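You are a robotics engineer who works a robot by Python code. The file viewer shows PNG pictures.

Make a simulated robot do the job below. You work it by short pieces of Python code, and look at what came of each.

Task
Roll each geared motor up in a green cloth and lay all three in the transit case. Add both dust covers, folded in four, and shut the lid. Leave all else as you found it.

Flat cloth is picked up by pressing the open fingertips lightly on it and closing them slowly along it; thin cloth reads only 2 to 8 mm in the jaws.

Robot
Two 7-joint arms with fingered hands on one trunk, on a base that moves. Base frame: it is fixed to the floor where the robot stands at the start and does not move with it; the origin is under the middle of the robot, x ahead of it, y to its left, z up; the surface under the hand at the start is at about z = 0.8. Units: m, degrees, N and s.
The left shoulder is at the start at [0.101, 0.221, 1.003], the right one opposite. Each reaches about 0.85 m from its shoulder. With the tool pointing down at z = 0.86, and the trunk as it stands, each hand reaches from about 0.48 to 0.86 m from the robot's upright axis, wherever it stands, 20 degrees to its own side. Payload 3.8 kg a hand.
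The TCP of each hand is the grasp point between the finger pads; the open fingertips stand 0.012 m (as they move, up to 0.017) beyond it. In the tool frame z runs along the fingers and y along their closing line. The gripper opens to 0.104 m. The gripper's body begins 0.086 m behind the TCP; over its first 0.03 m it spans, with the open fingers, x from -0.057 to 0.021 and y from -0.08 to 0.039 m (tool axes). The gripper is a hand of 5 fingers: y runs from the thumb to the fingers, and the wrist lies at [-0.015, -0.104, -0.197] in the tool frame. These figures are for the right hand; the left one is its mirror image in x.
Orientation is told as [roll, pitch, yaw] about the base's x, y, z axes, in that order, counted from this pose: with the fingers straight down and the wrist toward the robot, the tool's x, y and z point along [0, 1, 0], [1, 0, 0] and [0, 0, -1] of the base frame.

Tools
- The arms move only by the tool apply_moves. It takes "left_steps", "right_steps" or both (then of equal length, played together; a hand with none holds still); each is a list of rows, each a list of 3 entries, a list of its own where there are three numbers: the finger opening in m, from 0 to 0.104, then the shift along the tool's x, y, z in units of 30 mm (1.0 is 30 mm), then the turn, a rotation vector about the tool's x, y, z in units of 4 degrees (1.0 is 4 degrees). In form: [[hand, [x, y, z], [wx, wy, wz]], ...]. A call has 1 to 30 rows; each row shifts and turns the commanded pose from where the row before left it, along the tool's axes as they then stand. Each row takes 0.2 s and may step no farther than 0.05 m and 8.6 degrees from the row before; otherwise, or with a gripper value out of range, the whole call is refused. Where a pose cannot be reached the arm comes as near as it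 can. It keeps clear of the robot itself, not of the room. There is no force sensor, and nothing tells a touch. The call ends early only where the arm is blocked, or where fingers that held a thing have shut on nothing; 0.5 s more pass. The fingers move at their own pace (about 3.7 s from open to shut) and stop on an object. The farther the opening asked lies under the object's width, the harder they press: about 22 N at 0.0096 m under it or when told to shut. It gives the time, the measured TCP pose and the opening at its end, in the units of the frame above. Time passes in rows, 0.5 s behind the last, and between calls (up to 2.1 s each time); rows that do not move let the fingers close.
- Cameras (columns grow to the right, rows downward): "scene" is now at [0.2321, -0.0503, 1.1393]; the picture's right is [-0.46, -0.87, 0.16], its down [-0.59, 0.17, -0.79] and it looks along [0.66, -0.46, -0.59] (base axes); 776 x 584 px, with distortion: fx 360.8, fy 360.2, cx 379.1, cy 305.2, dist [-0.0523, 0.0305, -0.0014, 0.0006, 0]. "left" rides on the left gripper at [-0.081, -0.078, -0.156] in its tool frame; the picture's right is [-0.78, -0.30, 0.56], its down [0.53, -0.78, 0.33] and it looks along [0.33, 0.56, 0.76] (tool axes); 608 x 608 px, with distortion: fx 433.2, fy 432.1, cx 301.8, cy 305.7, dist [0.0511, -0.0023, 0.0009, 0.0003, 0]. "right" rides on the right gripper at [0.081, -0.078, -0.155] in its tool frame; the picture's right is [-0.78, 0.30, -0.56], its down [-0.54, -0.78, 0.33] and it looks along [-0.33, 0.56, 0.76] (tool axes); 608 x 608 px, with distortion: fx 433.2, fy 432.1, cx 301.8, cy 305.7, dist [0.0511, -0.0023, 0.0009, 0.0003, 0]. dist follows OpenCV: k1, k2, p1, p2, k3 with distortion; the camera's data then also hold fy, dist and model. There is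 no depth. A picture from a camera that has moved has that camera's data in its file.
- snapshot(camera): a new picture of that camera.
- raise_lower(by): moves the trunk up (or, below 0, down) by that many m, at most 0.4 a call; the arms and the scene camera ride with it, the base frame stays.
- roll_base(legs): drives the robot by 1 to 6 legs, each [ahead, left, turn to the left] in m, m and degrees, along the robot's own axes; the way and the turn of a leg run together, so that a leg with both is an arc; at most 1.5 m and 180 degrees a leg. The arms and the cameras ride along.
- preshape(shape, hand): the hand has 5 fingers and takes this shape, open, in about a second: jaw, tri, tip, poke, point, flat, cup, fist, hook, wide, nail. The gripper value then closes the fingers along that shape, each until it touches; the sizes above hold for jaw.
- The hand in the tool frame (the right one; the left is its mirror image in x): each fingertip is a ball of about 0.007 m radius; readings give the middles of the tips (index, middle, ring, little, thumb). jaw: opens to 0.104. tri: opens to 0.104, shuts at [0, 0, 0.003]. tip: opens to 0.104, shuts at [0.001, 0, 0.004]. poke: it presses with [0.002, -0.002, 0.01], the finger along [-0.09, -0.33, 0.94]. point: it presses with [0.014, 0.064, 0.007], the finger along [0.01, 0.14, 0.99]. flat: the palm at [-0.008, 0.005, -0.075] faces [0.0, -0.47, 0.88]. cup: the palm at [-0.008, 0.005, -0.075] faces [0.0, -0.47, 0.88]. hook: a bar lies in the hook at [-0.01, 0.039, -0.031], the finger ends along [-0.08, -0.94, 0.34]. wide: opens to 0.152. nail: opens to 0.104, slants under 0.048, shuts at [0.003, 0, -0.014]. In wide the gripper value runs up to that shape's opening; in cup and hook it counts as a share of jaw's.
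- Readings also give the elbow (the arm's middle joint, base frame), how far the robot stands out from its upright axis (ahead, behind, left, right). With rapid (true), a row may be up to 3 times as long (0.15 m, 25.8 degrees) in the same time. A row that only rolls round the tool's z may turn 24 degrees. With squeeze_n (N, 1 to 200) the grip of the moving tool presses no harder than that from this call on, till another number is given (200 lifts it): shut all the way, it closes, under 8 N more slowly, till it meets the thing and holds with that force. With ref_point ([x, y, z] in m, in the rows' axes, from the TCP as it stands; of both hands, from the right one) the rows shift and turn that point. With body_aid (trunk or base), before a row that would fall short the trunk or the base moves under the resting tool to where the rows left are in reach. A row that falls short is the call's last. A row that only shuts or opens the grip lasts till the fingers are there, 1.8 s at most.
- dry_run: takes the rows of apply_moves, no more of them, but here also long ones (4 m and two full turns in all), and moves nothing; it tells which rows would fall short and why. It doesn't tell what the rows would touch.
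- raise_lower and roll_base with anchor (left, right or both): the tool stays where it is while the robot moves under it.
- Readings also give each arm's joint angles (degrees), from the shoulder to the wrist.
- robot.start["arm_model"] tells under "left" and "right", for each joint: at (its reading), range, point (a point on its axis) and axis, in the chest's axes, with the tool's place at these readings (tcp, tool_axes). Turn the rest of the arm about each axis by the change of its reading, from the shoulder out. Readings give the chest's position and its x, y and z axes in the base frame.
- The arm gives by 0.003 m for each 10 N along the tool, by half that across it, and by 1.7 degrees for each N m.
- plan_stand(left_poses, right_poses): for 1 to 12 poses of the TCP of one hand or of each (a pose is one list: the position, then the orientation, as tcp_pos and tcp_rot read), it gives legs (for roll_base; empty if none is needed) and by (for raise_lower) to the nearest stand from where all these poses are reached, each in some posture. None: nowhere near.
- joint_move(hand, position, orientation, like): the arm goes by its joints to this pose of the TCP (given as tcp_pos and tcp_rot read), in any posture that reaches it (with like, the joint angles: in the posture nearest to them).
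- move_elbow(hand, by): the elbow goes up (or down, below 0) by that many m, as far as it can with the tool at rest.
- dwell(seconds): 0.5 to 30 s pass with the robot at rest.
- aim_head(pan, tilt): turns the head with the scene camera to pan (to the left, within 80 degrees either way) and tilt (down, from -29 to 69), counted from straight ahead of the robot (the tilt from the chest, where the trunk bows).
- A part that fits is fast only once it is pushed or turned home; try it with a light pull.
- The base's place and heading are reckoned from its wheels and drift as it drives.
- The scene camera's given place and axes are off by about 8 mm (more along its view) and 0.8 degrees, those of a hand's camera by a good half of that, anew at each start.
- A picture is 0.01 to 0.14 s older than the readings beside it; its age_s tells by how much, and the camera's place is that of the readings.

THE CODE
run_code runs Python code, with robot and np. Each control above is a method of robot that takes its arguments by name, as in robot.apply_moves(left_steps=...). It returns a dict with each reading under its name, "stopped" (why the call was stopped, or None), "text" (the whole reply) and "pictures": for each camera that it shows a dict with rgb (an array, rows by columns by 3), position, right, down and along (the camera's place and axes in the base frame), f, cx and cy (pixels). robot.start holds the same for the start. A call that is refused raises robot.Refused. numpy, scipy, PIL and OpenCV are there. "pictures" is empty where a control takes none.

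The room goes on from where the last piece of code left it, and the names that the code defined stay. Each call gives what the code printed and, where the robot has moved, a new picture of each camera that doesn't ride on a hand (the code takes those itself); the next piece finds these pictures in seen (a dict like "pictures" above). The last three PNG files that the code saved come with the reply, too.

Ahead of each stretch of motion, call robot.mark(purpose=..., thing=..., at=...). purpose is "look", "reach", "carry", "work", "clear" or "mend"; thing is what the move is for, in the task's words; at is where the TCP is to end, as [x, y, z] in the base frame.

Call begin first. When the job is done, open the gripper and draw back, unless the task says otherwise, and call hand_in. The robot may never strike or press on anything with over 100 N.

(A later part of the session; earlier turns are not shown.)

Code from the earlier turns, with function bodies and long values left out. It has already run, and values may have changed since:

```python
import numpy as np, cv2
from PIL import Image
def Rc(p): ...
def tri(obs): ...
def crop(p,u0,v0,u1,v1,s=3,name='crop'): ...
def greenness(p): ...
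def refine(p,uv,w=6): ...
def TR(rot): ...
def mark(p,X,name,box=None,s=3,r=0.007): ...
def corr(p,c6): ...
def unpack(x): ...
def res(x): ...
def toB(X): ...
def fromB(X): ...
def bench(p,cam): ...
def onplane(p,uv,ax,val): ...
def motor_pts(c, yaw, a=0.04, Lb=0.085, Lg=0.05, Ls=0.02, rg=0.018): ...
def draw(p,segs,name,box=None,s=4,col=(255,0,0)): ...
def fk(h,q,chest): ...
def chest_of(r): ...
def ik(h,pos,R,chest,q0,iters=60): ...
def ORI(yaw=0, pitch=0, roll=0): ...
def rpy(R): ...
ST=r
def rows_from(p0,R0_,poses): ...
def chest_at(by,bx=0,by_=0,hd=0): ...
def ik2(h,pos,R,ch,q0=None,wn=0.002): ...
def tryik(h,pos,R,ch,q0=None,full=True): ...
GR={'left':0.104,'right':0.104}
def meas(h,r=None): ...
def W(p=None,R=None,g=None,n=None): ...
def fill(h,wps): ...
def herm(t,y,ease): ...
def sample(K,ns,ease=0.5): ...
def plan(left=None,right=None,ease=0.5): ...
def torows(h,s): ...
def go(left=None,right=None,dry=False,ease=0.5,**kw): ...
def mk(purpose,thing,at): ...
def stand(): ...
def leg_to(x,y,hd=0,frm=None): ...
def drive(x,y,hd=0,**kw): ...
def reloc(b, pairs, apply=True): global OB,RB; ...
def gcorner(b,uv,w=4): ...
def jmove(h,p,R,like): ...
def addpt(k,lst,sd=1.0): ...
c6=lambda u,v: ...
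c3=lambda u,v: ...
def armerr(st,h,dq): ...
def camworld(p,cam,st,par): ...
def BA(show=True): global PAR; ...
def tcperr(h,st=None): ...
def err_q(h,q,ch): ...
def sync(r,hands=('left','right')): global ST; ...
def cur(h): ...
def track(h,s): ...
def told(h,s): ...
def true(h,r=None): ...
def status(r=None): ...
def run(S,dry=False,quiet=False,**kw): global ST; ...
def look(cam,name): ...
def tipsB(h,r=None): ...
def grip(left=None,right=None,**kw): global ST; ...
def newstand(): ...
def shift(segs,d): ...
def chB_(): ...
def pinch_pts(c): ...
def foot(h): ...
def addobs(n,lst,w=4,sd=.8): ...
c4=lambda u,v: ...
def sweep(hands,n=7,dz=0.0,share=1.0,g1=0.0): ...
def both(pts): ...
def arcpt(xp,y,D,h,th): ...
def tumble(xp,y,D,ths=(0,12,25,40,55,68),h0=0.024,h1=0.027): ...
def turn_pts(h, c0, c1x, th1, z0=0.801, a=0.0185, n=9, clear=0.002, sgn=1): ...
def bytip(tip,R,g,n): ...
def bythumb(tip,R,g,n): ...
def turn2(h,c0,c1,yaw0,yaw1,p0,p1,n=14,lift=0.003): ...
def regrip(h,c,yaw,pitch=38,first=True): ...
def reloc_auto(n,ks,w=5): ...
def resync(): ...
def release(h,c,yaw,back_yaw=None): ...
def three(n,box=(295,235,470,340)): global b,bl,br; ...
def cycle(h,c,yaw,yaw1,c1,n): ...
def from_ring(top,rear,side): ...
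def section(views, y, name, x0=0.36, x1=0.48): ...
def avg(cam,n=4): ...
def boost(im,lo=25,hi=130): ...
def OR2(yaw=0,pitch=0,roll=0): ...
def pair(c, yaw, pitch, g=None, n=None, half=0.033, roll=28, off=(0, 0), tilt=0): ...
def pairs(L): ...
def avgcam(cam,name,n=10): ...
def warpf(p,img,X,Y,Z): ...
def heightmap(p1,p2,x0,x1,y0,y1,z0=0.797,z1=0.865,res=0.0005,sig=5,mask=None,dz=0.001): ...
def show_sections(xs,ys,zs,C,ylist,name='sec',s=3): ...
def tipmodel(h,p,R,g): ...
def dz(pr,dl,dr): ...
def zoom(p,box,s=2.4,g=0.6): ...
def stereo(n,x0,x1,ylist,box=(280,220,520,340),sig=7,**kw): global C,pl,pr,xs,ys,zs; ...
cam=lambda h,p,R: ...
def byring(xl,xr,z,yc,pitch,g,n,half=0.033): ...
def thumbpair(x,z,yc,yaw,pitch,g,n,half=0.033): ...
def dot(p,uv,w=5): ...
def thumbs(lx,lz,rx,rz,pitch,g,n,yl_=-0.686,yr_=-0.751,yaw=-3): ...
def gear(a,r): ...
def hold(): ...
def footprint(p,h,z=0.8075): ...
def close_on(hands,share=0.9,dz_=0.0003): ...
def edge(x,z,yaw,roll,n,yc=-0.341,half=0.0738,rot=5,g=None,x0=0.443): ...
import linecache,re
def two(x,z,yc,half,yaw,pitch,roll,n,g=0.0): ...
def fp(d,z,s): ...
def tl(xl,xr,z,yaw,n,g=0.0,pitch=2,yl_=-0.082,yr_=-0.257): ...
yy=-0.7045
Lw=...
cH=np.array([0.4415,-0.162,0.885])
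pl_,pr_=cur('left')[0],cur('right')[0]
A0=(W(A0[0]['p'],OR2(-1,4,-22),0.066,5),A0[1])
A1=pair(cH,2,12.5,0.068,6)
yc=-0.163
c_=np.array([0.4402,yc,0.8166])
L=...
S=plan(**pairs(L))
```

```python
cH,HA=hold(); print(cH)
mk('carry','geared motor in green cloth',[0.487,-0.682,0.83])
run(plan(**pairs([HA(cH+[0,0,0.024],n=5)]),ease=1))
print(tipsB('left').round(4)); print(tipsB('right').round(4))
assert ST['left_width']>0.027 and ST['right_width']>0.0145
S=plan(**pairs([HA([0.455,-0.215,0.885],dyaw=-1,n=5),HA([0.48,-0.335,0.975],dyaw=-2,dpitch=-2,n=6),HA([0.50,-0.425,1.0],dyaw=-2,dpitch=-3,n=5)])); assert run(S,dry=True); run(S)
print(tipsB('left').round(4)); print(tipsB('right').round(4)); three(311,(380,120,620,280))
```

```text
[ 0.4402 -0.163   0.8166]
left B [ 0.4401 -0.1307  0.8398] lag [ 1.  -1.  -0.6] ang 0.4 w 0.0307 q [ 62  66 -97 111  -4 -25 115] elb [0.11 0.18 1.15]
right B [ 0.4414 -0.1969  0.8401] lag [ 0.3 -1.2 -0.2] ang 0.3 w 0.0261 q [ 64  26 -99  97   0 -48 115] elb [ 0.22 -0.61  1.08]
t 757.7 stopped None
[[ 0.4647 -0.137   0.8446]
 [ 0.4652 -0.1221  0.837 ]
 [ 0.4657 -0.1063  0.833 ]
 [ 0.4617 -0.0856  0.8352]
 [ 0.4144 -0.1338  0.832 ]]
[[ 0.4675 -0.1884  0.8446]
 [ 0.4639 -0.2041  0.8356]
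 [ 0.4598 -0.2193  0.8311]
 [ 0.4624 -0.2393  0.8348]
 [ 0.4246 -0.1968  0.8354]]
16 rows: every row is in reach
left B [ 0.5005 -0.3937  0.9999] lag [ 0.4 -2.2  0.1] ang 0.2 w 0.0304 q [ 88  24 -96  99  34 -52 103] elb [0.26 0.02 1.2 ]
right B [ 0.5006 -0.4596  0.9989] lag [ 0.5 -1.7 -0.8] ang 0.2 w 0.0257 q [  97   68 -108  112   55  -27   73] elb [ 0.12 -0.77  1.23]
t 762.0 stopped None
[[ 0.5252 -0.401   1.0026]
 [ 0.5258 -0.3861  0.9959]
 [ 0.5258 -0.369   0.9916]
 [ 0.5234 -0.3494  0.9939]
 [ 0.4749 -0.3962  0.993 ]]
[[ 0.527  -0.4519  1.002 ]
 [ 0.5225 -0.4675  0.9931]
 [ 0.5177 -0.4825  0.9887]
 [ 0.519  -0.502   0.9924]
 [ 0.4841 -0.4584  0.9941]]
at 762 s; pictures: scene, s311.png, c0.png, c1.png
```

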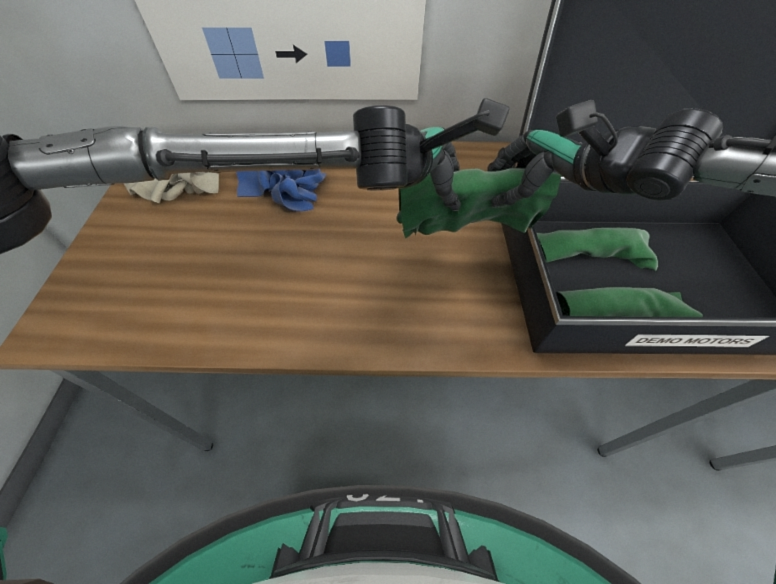

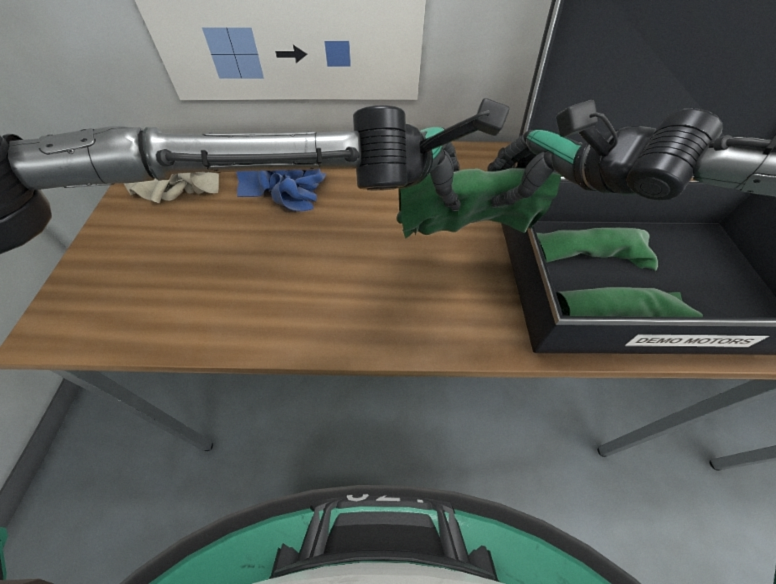

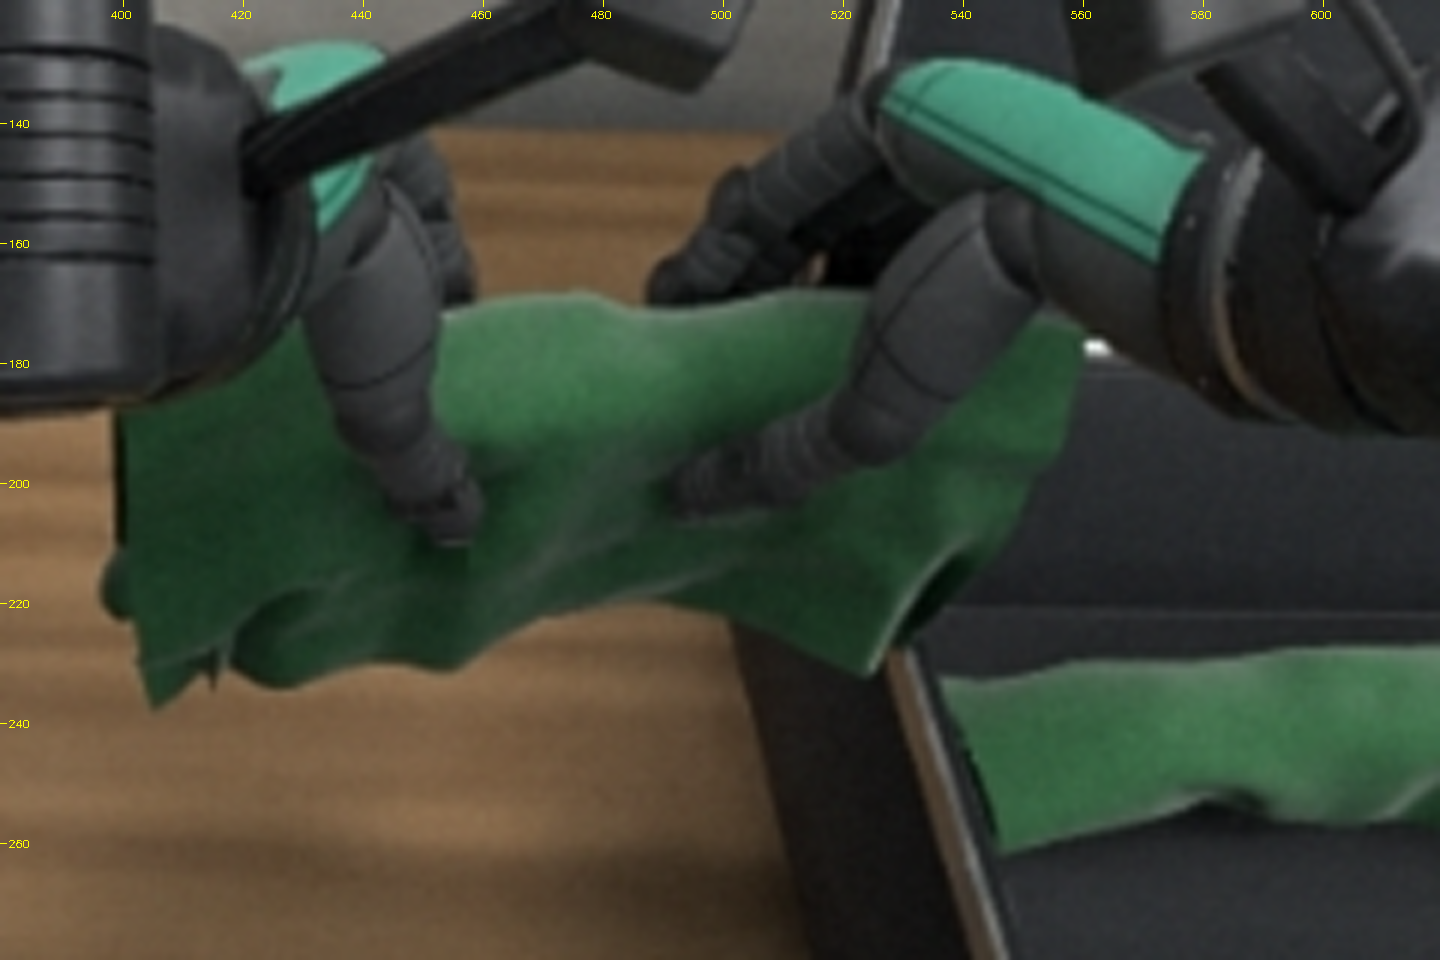

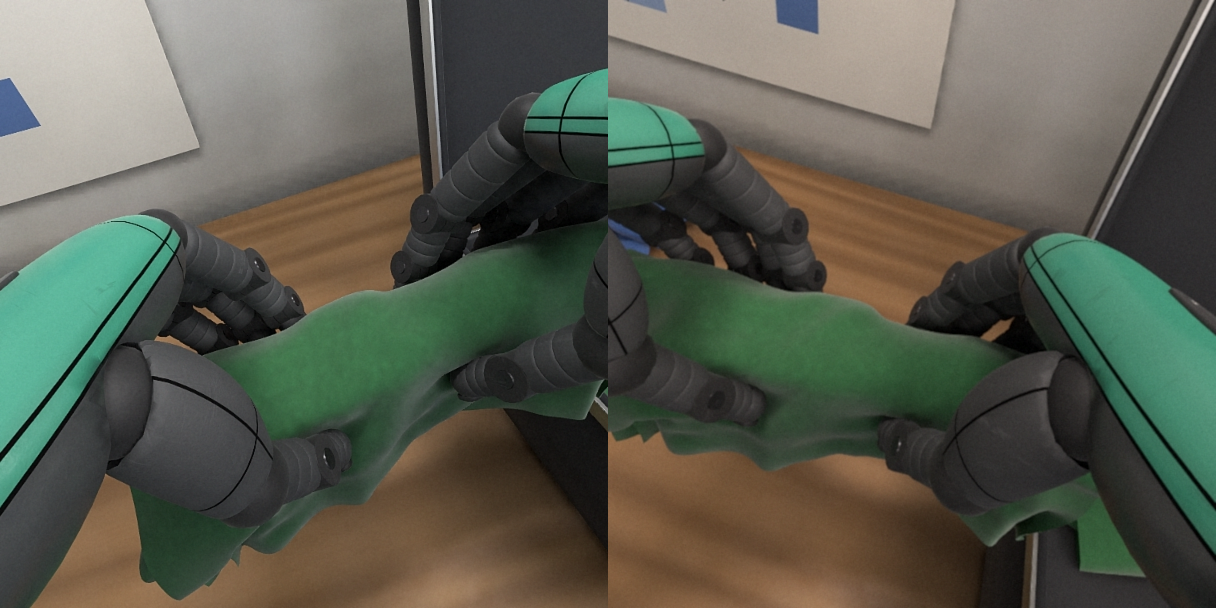

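```python
r=drive(-0.04,-0.578,0)
b=look('scene','s312'); reloc_auto('s312',['Knl','Knr','pbl','pbr'],w=6); print(stand()); status()
print(tipsB('left').round(4)); print(tipsB('right').round(4)); three(312,(320,120,620,340))
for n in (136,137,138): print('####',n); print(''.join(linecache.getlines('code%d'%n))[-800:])
```

```text
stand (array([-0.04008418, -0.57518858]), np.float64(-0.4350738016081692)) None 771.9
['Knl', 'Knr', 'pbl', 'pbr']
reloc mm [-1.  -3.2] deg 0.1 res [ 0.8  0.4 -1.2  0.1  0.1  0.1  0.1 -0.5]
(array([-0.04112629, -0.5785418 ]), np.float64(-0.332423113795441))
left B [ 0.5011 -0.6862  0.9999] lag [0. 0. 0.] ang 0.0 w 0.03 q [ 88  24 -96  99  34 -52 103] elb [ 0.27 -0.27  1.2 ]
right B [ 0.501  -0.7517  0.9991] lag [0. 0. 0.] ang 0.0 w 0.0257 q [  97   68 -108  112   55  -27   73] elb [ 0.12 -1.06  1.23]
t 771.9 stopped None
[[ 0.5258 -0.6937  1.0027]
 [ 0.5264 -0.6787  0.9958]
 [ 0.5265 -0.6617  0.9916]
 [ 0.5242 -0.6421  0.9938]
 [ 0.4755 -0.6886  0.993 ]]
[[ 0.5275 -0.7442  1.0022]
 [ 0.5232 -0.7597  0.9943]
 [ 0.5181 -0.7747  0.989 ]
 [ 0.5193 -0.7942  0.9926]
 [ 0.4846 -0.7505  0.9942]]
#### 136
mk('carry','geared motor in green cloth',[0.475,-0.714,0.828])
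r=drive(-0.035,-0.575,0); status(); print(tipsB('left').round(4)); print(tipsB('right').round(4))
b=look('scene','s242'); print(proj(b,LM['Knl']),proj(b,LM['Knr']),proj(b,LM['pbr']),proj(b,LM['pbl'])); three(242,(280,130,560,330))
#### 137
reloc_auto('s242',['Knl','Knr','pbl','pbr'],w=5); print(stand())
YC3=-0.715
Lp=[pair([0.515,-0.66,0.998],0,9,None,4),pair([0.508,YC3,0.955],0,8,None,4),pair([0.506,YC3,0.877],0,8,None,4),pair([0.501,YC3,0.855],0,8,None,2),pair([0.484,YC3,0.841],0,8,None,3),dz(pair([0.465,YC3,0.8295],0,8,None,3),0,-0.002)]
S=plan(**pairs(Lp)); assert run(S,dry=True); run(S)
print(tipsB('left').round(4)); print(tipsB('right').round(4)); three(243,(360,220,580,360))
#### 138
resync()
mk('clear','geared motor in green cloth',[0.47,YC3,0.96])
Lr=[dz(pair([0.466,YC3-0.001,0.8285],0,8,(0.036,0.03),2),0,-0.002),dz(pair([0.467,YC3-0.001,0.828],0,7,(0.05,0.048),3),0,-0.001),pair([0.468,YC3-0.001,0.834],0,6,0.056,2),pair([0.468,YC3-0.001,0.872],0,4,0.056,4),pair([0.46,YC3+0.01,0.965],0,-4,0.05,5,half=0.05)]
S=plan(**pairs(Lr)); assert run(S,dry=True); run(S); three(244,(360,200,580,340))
at 773 s; pictures: scene, s312.png, c0.png, c1.png
```

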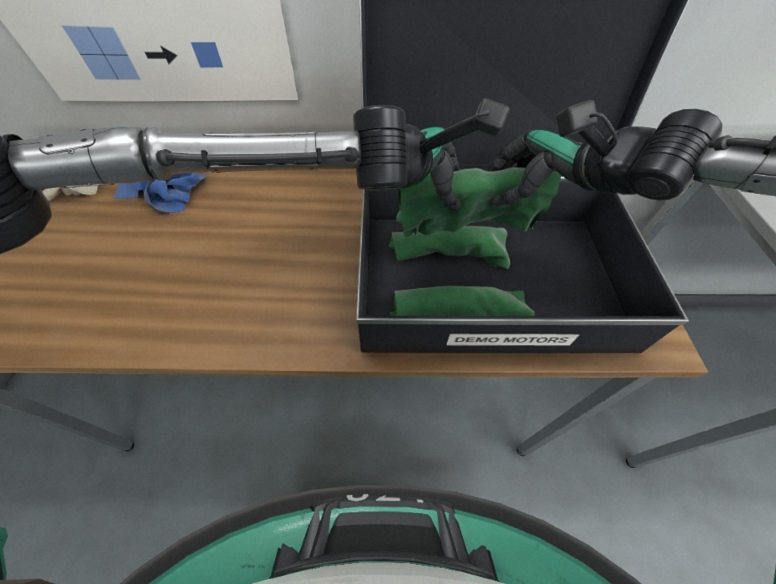

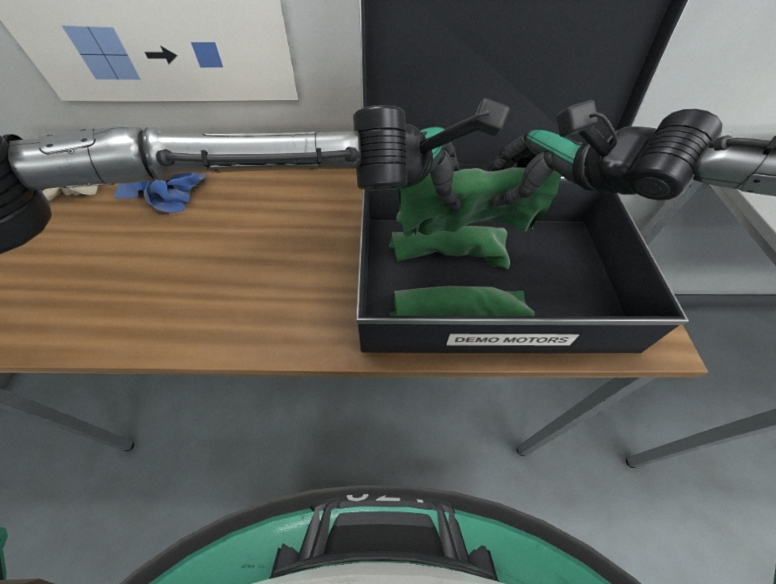

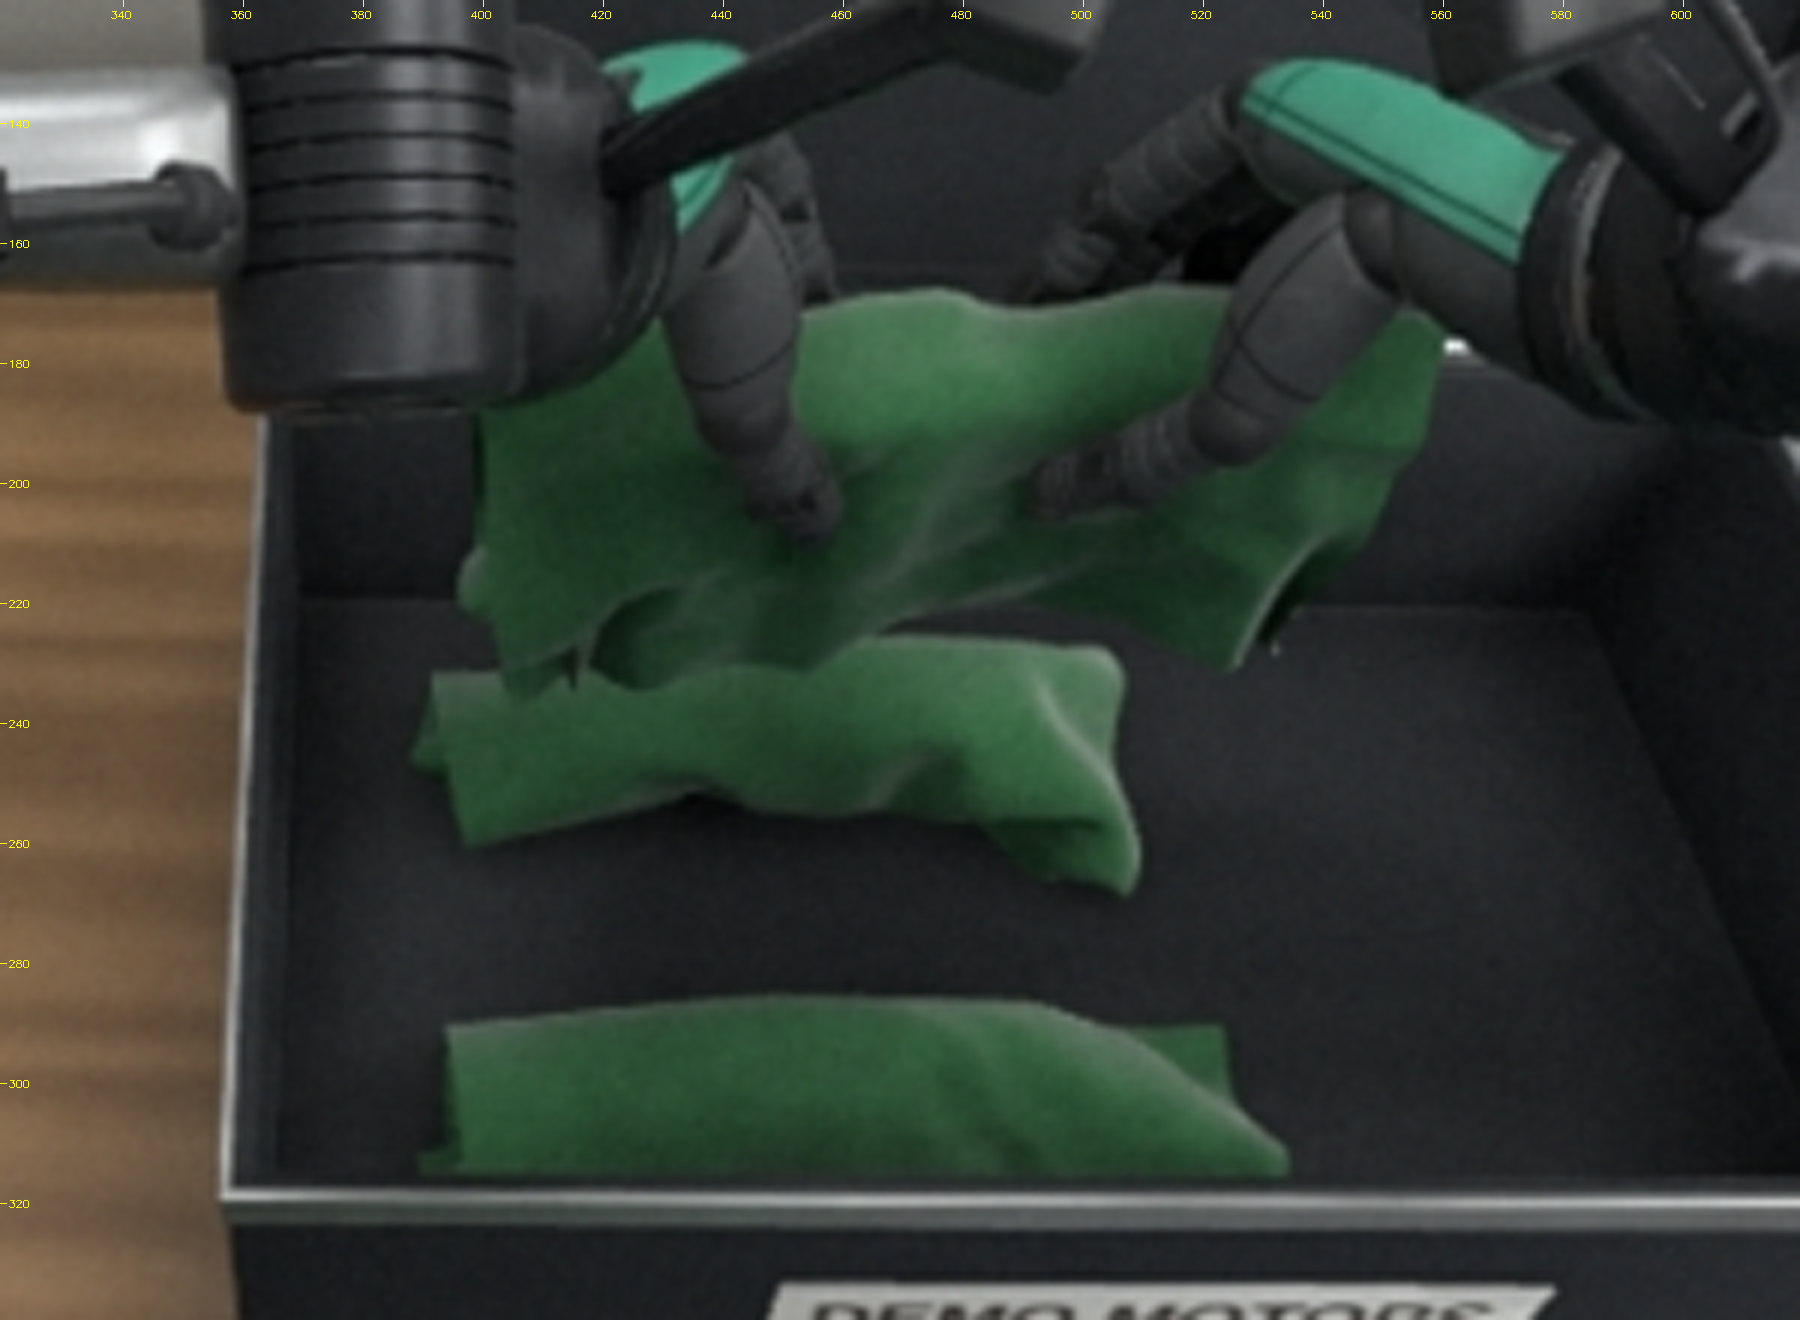

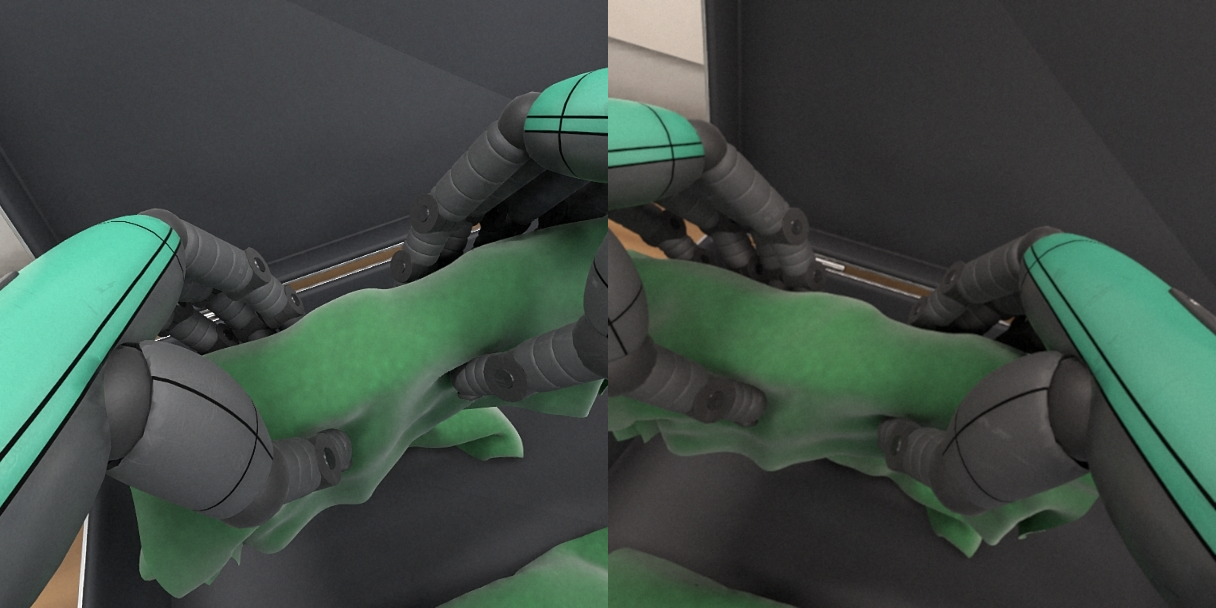

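```python
YC3=-0.718
mk('carry','geared motor in green cloth',[0.489,YC3+0.033,0.831])
Lp=[pair([0.524,YC3,0.945],0,8,None,4),pair([0.532,YC3,0.888],0,7,None,4),pair([0.512,YC3,0.866],0,6,None,3),pair([0.498,YC3,0.845],0,5,None,3),dz(pair([0.488,YC3,0.8312],0,4,None,4),0,-0.002)]
S=plan(**pairs(Lp)); assert run(S,dry=True); run(S)
print(tipsB('left').round(4)); print(tipsB('right').round(4)); three(313,(360,200,580,340))
```

```text
18 rows: every row is in reach
left B [ 0.4883 -0.6847  0.8336] lag [ 0.2 -0.1  2.7] ang 0.3 w 0.0304 q [  71   19 -101   84   21  -41  109] elb [ 0.25 -0.3   1.12]
right B [ 0.4886 -0.7517  0.8299] lag [ 0.5 -0.7  0.8] ang 0.4 w 0.0231 q [  69   58 -100   96   36  -16   83] elb [ 0.15 -1.04  1.15]
t 777.4 stopped None
[[ 0.5131 -0.6921  0.834 ]
 [ 0.5129 -0.6778  0.8285]
 [ 0.5127 -0.6601  0.823 ]
 [ 0.5107 -0.6405  0.8255]
 [ 0.4621 -0.687   0.8292]]
[[ 0.5148 -0.7438  0.8305]
 [ 0.5093 -0.7602  0.8221]
 [ 0.504  -0.7748  0.8171]
 [ 0.5054 -0.796   0.8214]
 [ 0.4718 -0.7505  0.8266]]
at 778 s; pictures: scene, s313.png, c0.png, c1.png
```

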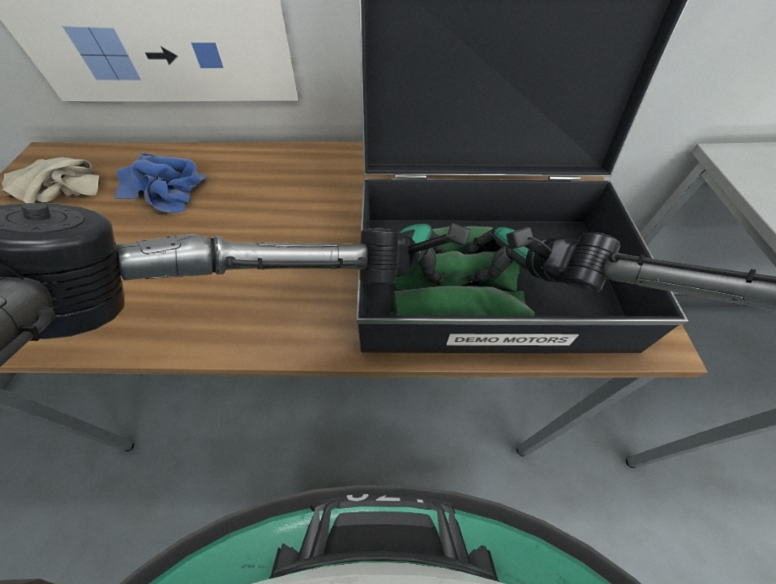

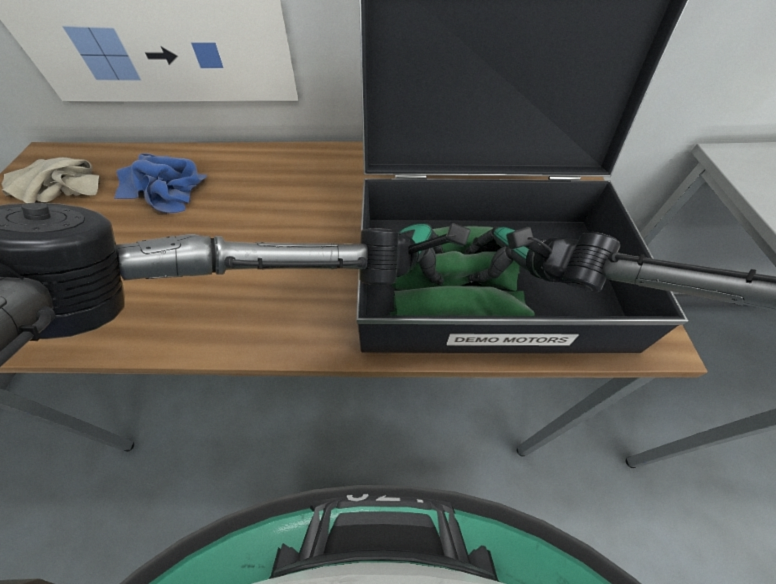

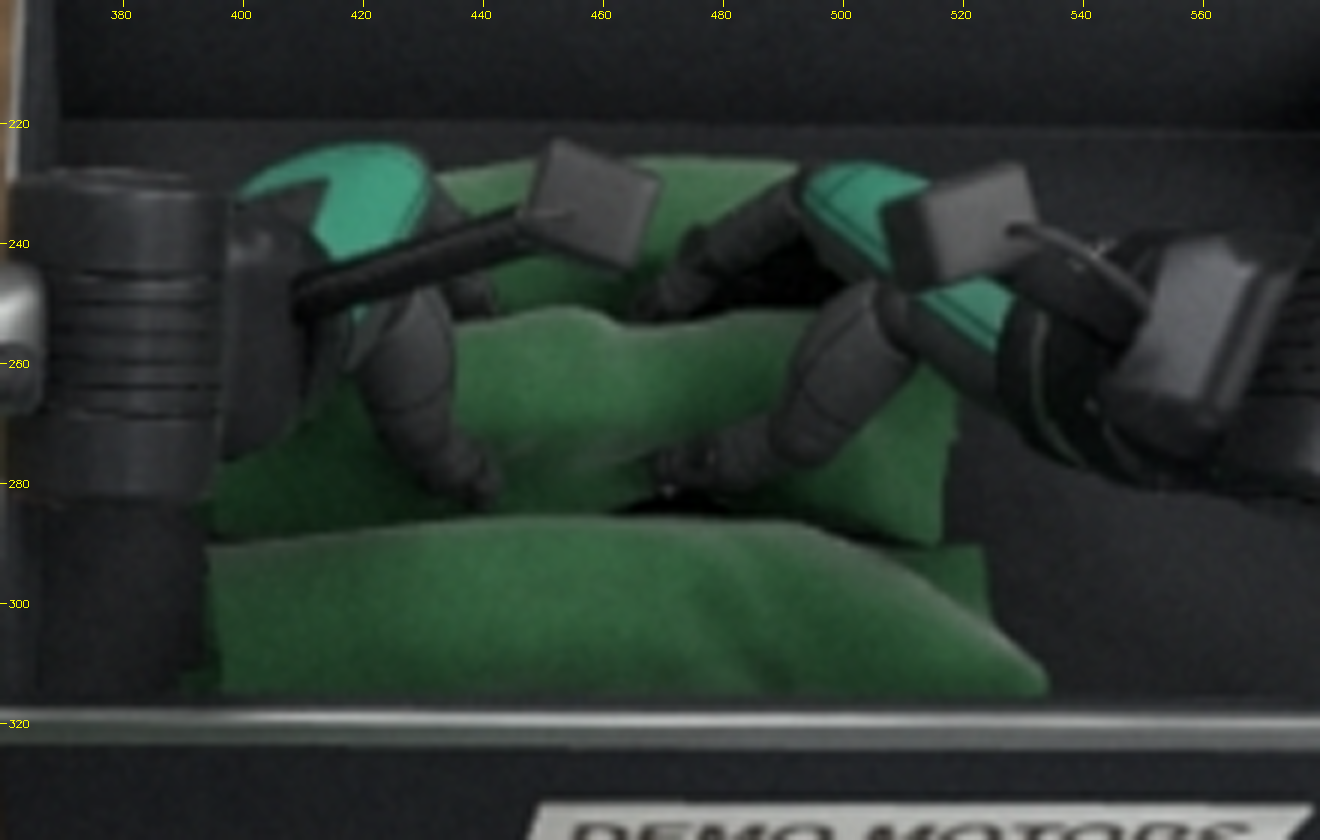

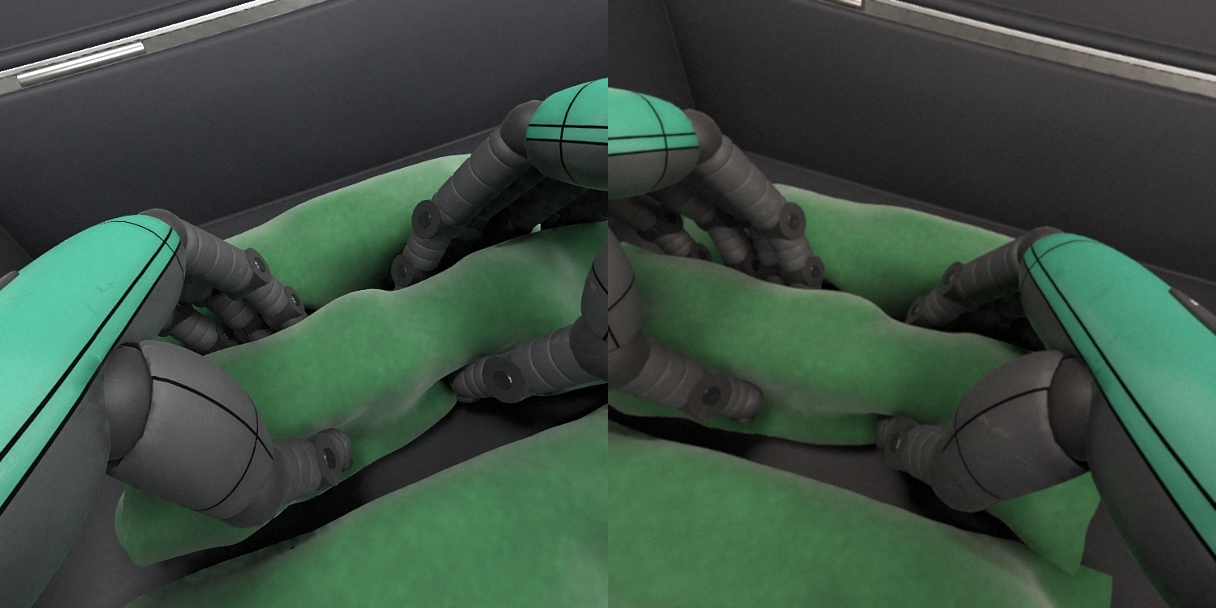

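```python
import inspect
status()
```

```text
left B [ 0.4883 -0.6847  0.8336] lag [ 0.2 -0.1  2.7] ang 0.3 w 0.0304 q [  71   19 -101   84   21  -41  109] elb [ 0.25 -0.3   1.12]
right B [ 0.4886 -0.7517  0.8299] lag [ 0.5 -0.7  0.8] ang 0.4 w 0.0231 q [  69   58 -100   96   36  -16   83] elb [ 0.15 -1.04  1.15]
t 777.4 stopped None
at 778 s; pictures: none, as the robot has not moved
```

```python
three(314)
for h in ('left','right'): print(h,tipsB(h).round(4))
print(cur('left')[0],cur('right')[0],GR)
Image.fromarray(b['rgb']).save('c2.png')
```

```text
left [[ 0.5131 -0.6921  0.834 ]
 [ 0.5129 -0.6778  0.8285]
 [ 0.5127 -0.6601  0.823 ]
 [ 0.5107 -0.6405  0.8255]
 [ 0.4621 -0.687   0.8292]]
right [[ 0.5148 -0.7438  0.8305]
 [ 0.5093 -0.7602  0.8221]
 [ 0.504  -0.7748  0.8171]
 [ 0.5054 -0.796   0.8214]
 [ 0.4718 -0.7505  0.8266]]
[ 0.488  -0.685   0.8312] [ 0.488  -0.751   0.8292] {'left': np.float64(0.018), 'right': np.float64(0.015)}
at 778 s; pictures: c0.png, c1.png, c2.png
```

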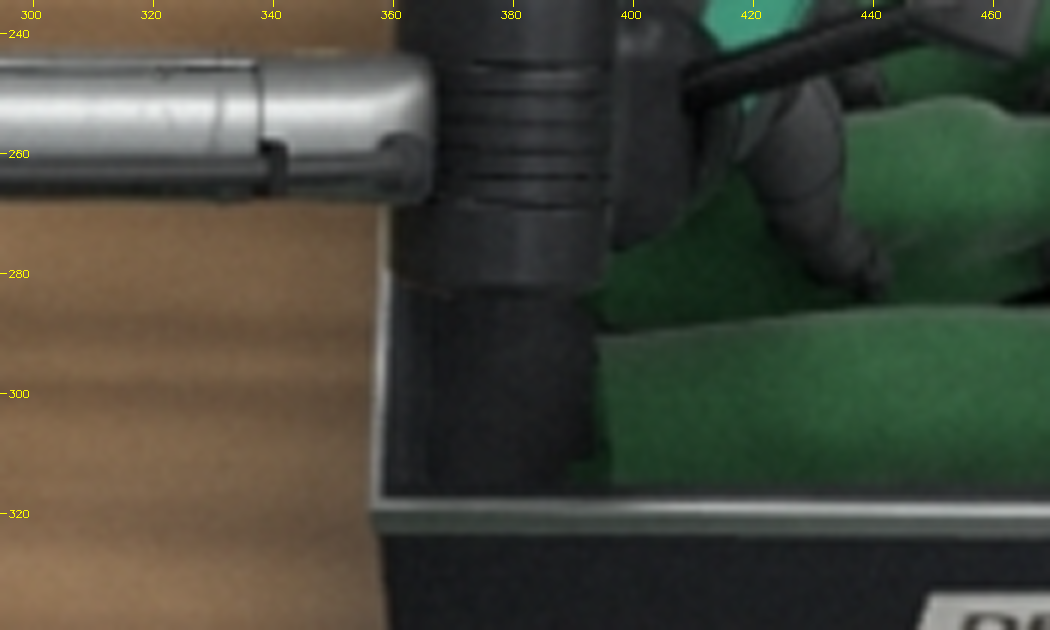

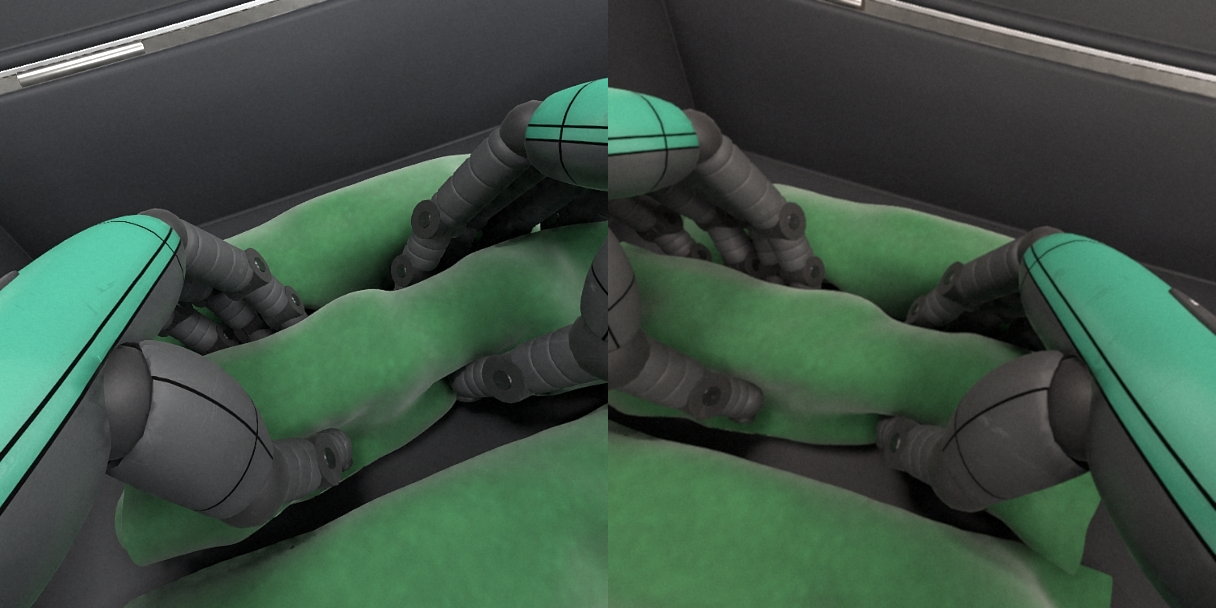

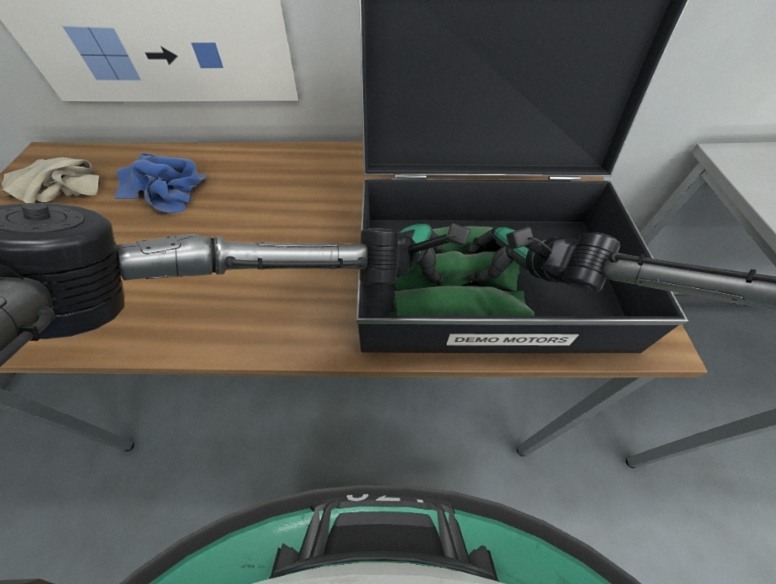

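```python
mk('clear','geared motor rolled in green cloth',[0.47,-0.718,0.99])
c,f=hold()
L=[f(c+[0.001,0,0.0],n=3,g=(0.042,0.038)),f(c+[0.002,0,0.001],n=4,g=(0.053,0.051)),f(c+[0.002,0,0.001],n=1,g=(0.053,0.051)),f(c+[0.002,0,0.04],n=4,g=(0.056,0.056)),f(c+[-0.002,0,0.125],n=4,g=(0.056,0.056))]
go(**pairs(L))
three(315,(340,190,700,360))
Image.fromarray(b['rgb']).save('c2.png')
```

```text
left B [ 0.4863 -0.6847  0.9564] lag [ 0.1 -0.1  0.5] ang 0.2 w 0.0551 q [ 84  24 -97  97  37 -51 102] elb [ 0.26 -0.27  1.18]
right B [ 0.4856 -0.7505  0.9542] lag [-0.3  0.4  0.2] ang 0.2 w 0.0551 q [  91   67 -107  110   58  -27   70] elb [ 0.13 -1.06  1.21]
t 783.0 stopped None
at 783 s; pictures: scene, s315.png, c1.png, c2.png
```

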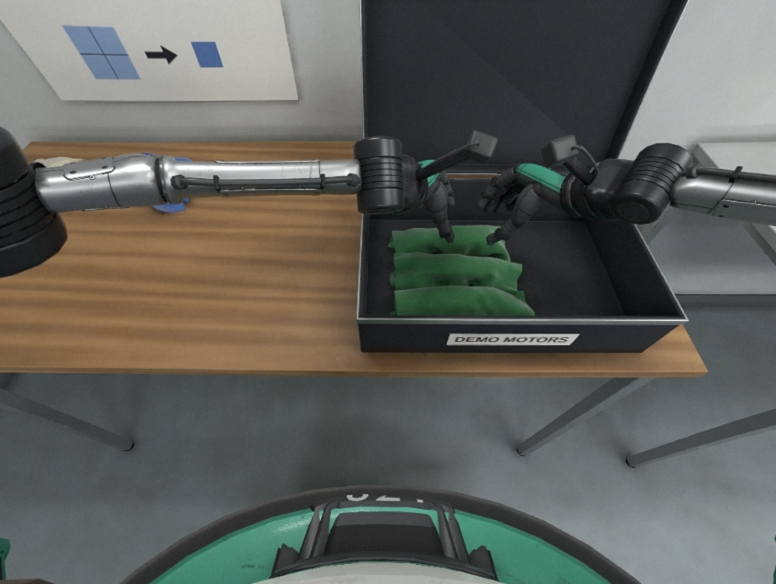

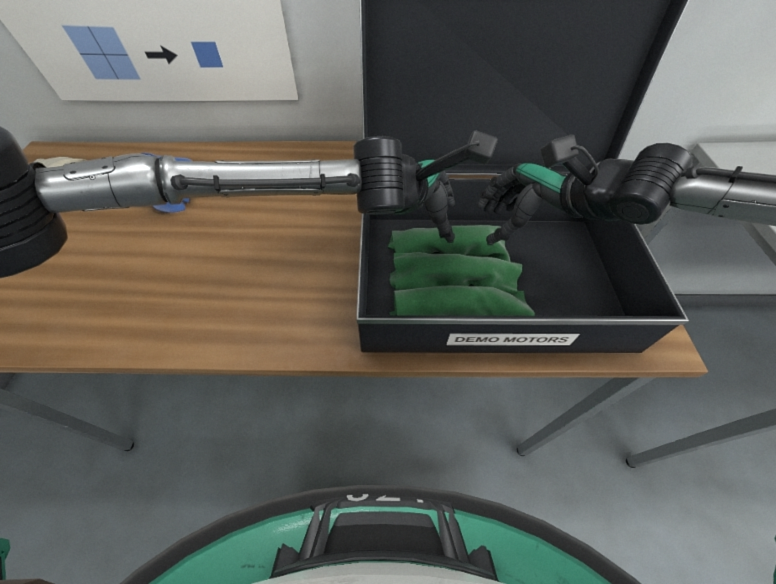

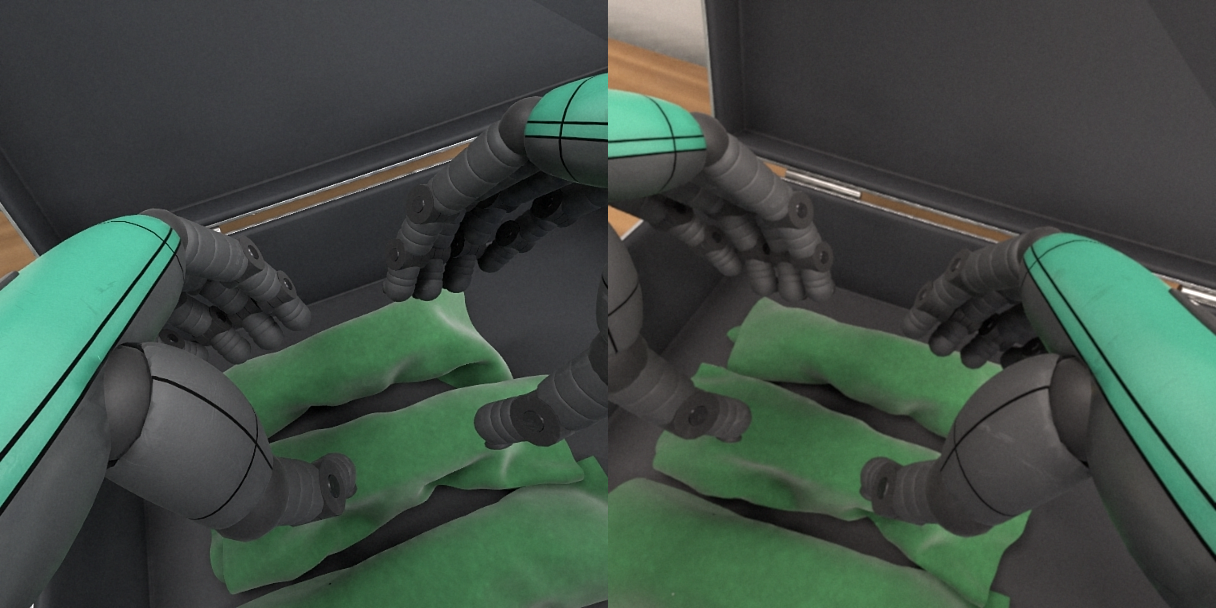

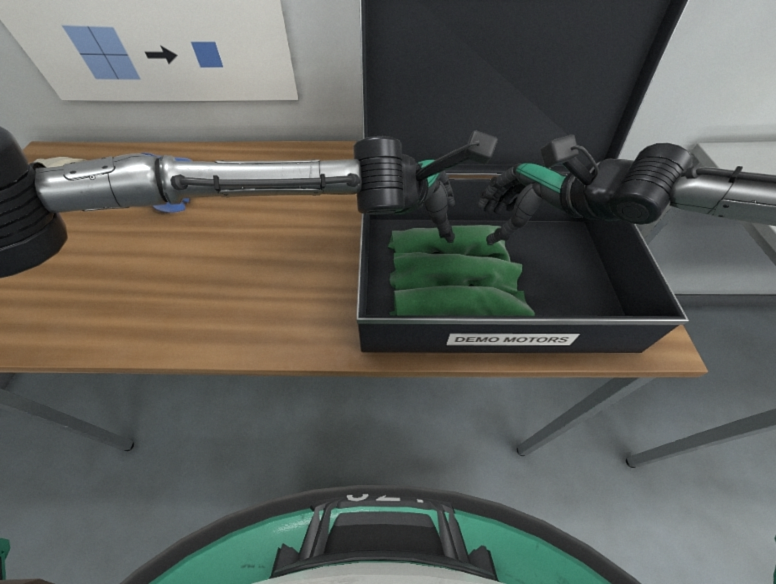

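```python
pl=avgcam('left','l316a',8); pr=avgcam('right','r316a',8)
xs,ys,zs,C=heightmap(pl,pr,0.38,0.61,-0.83,-0.62,sig=7,z1=0.875)
show_sections(xs,ys,zs,C,[-0.65,-0.68,-0.70,-0.72,-0.74,-0.77],s=2)
Image.fromarray(np.hstack([zoom(pl,(200,270,608,608),1.7),zoom(pr,(0,270,430,608),1.7)])).save('c1.png')
```

```text
at 783 s; pictures: r316a.png, sec.png, c1.png
```

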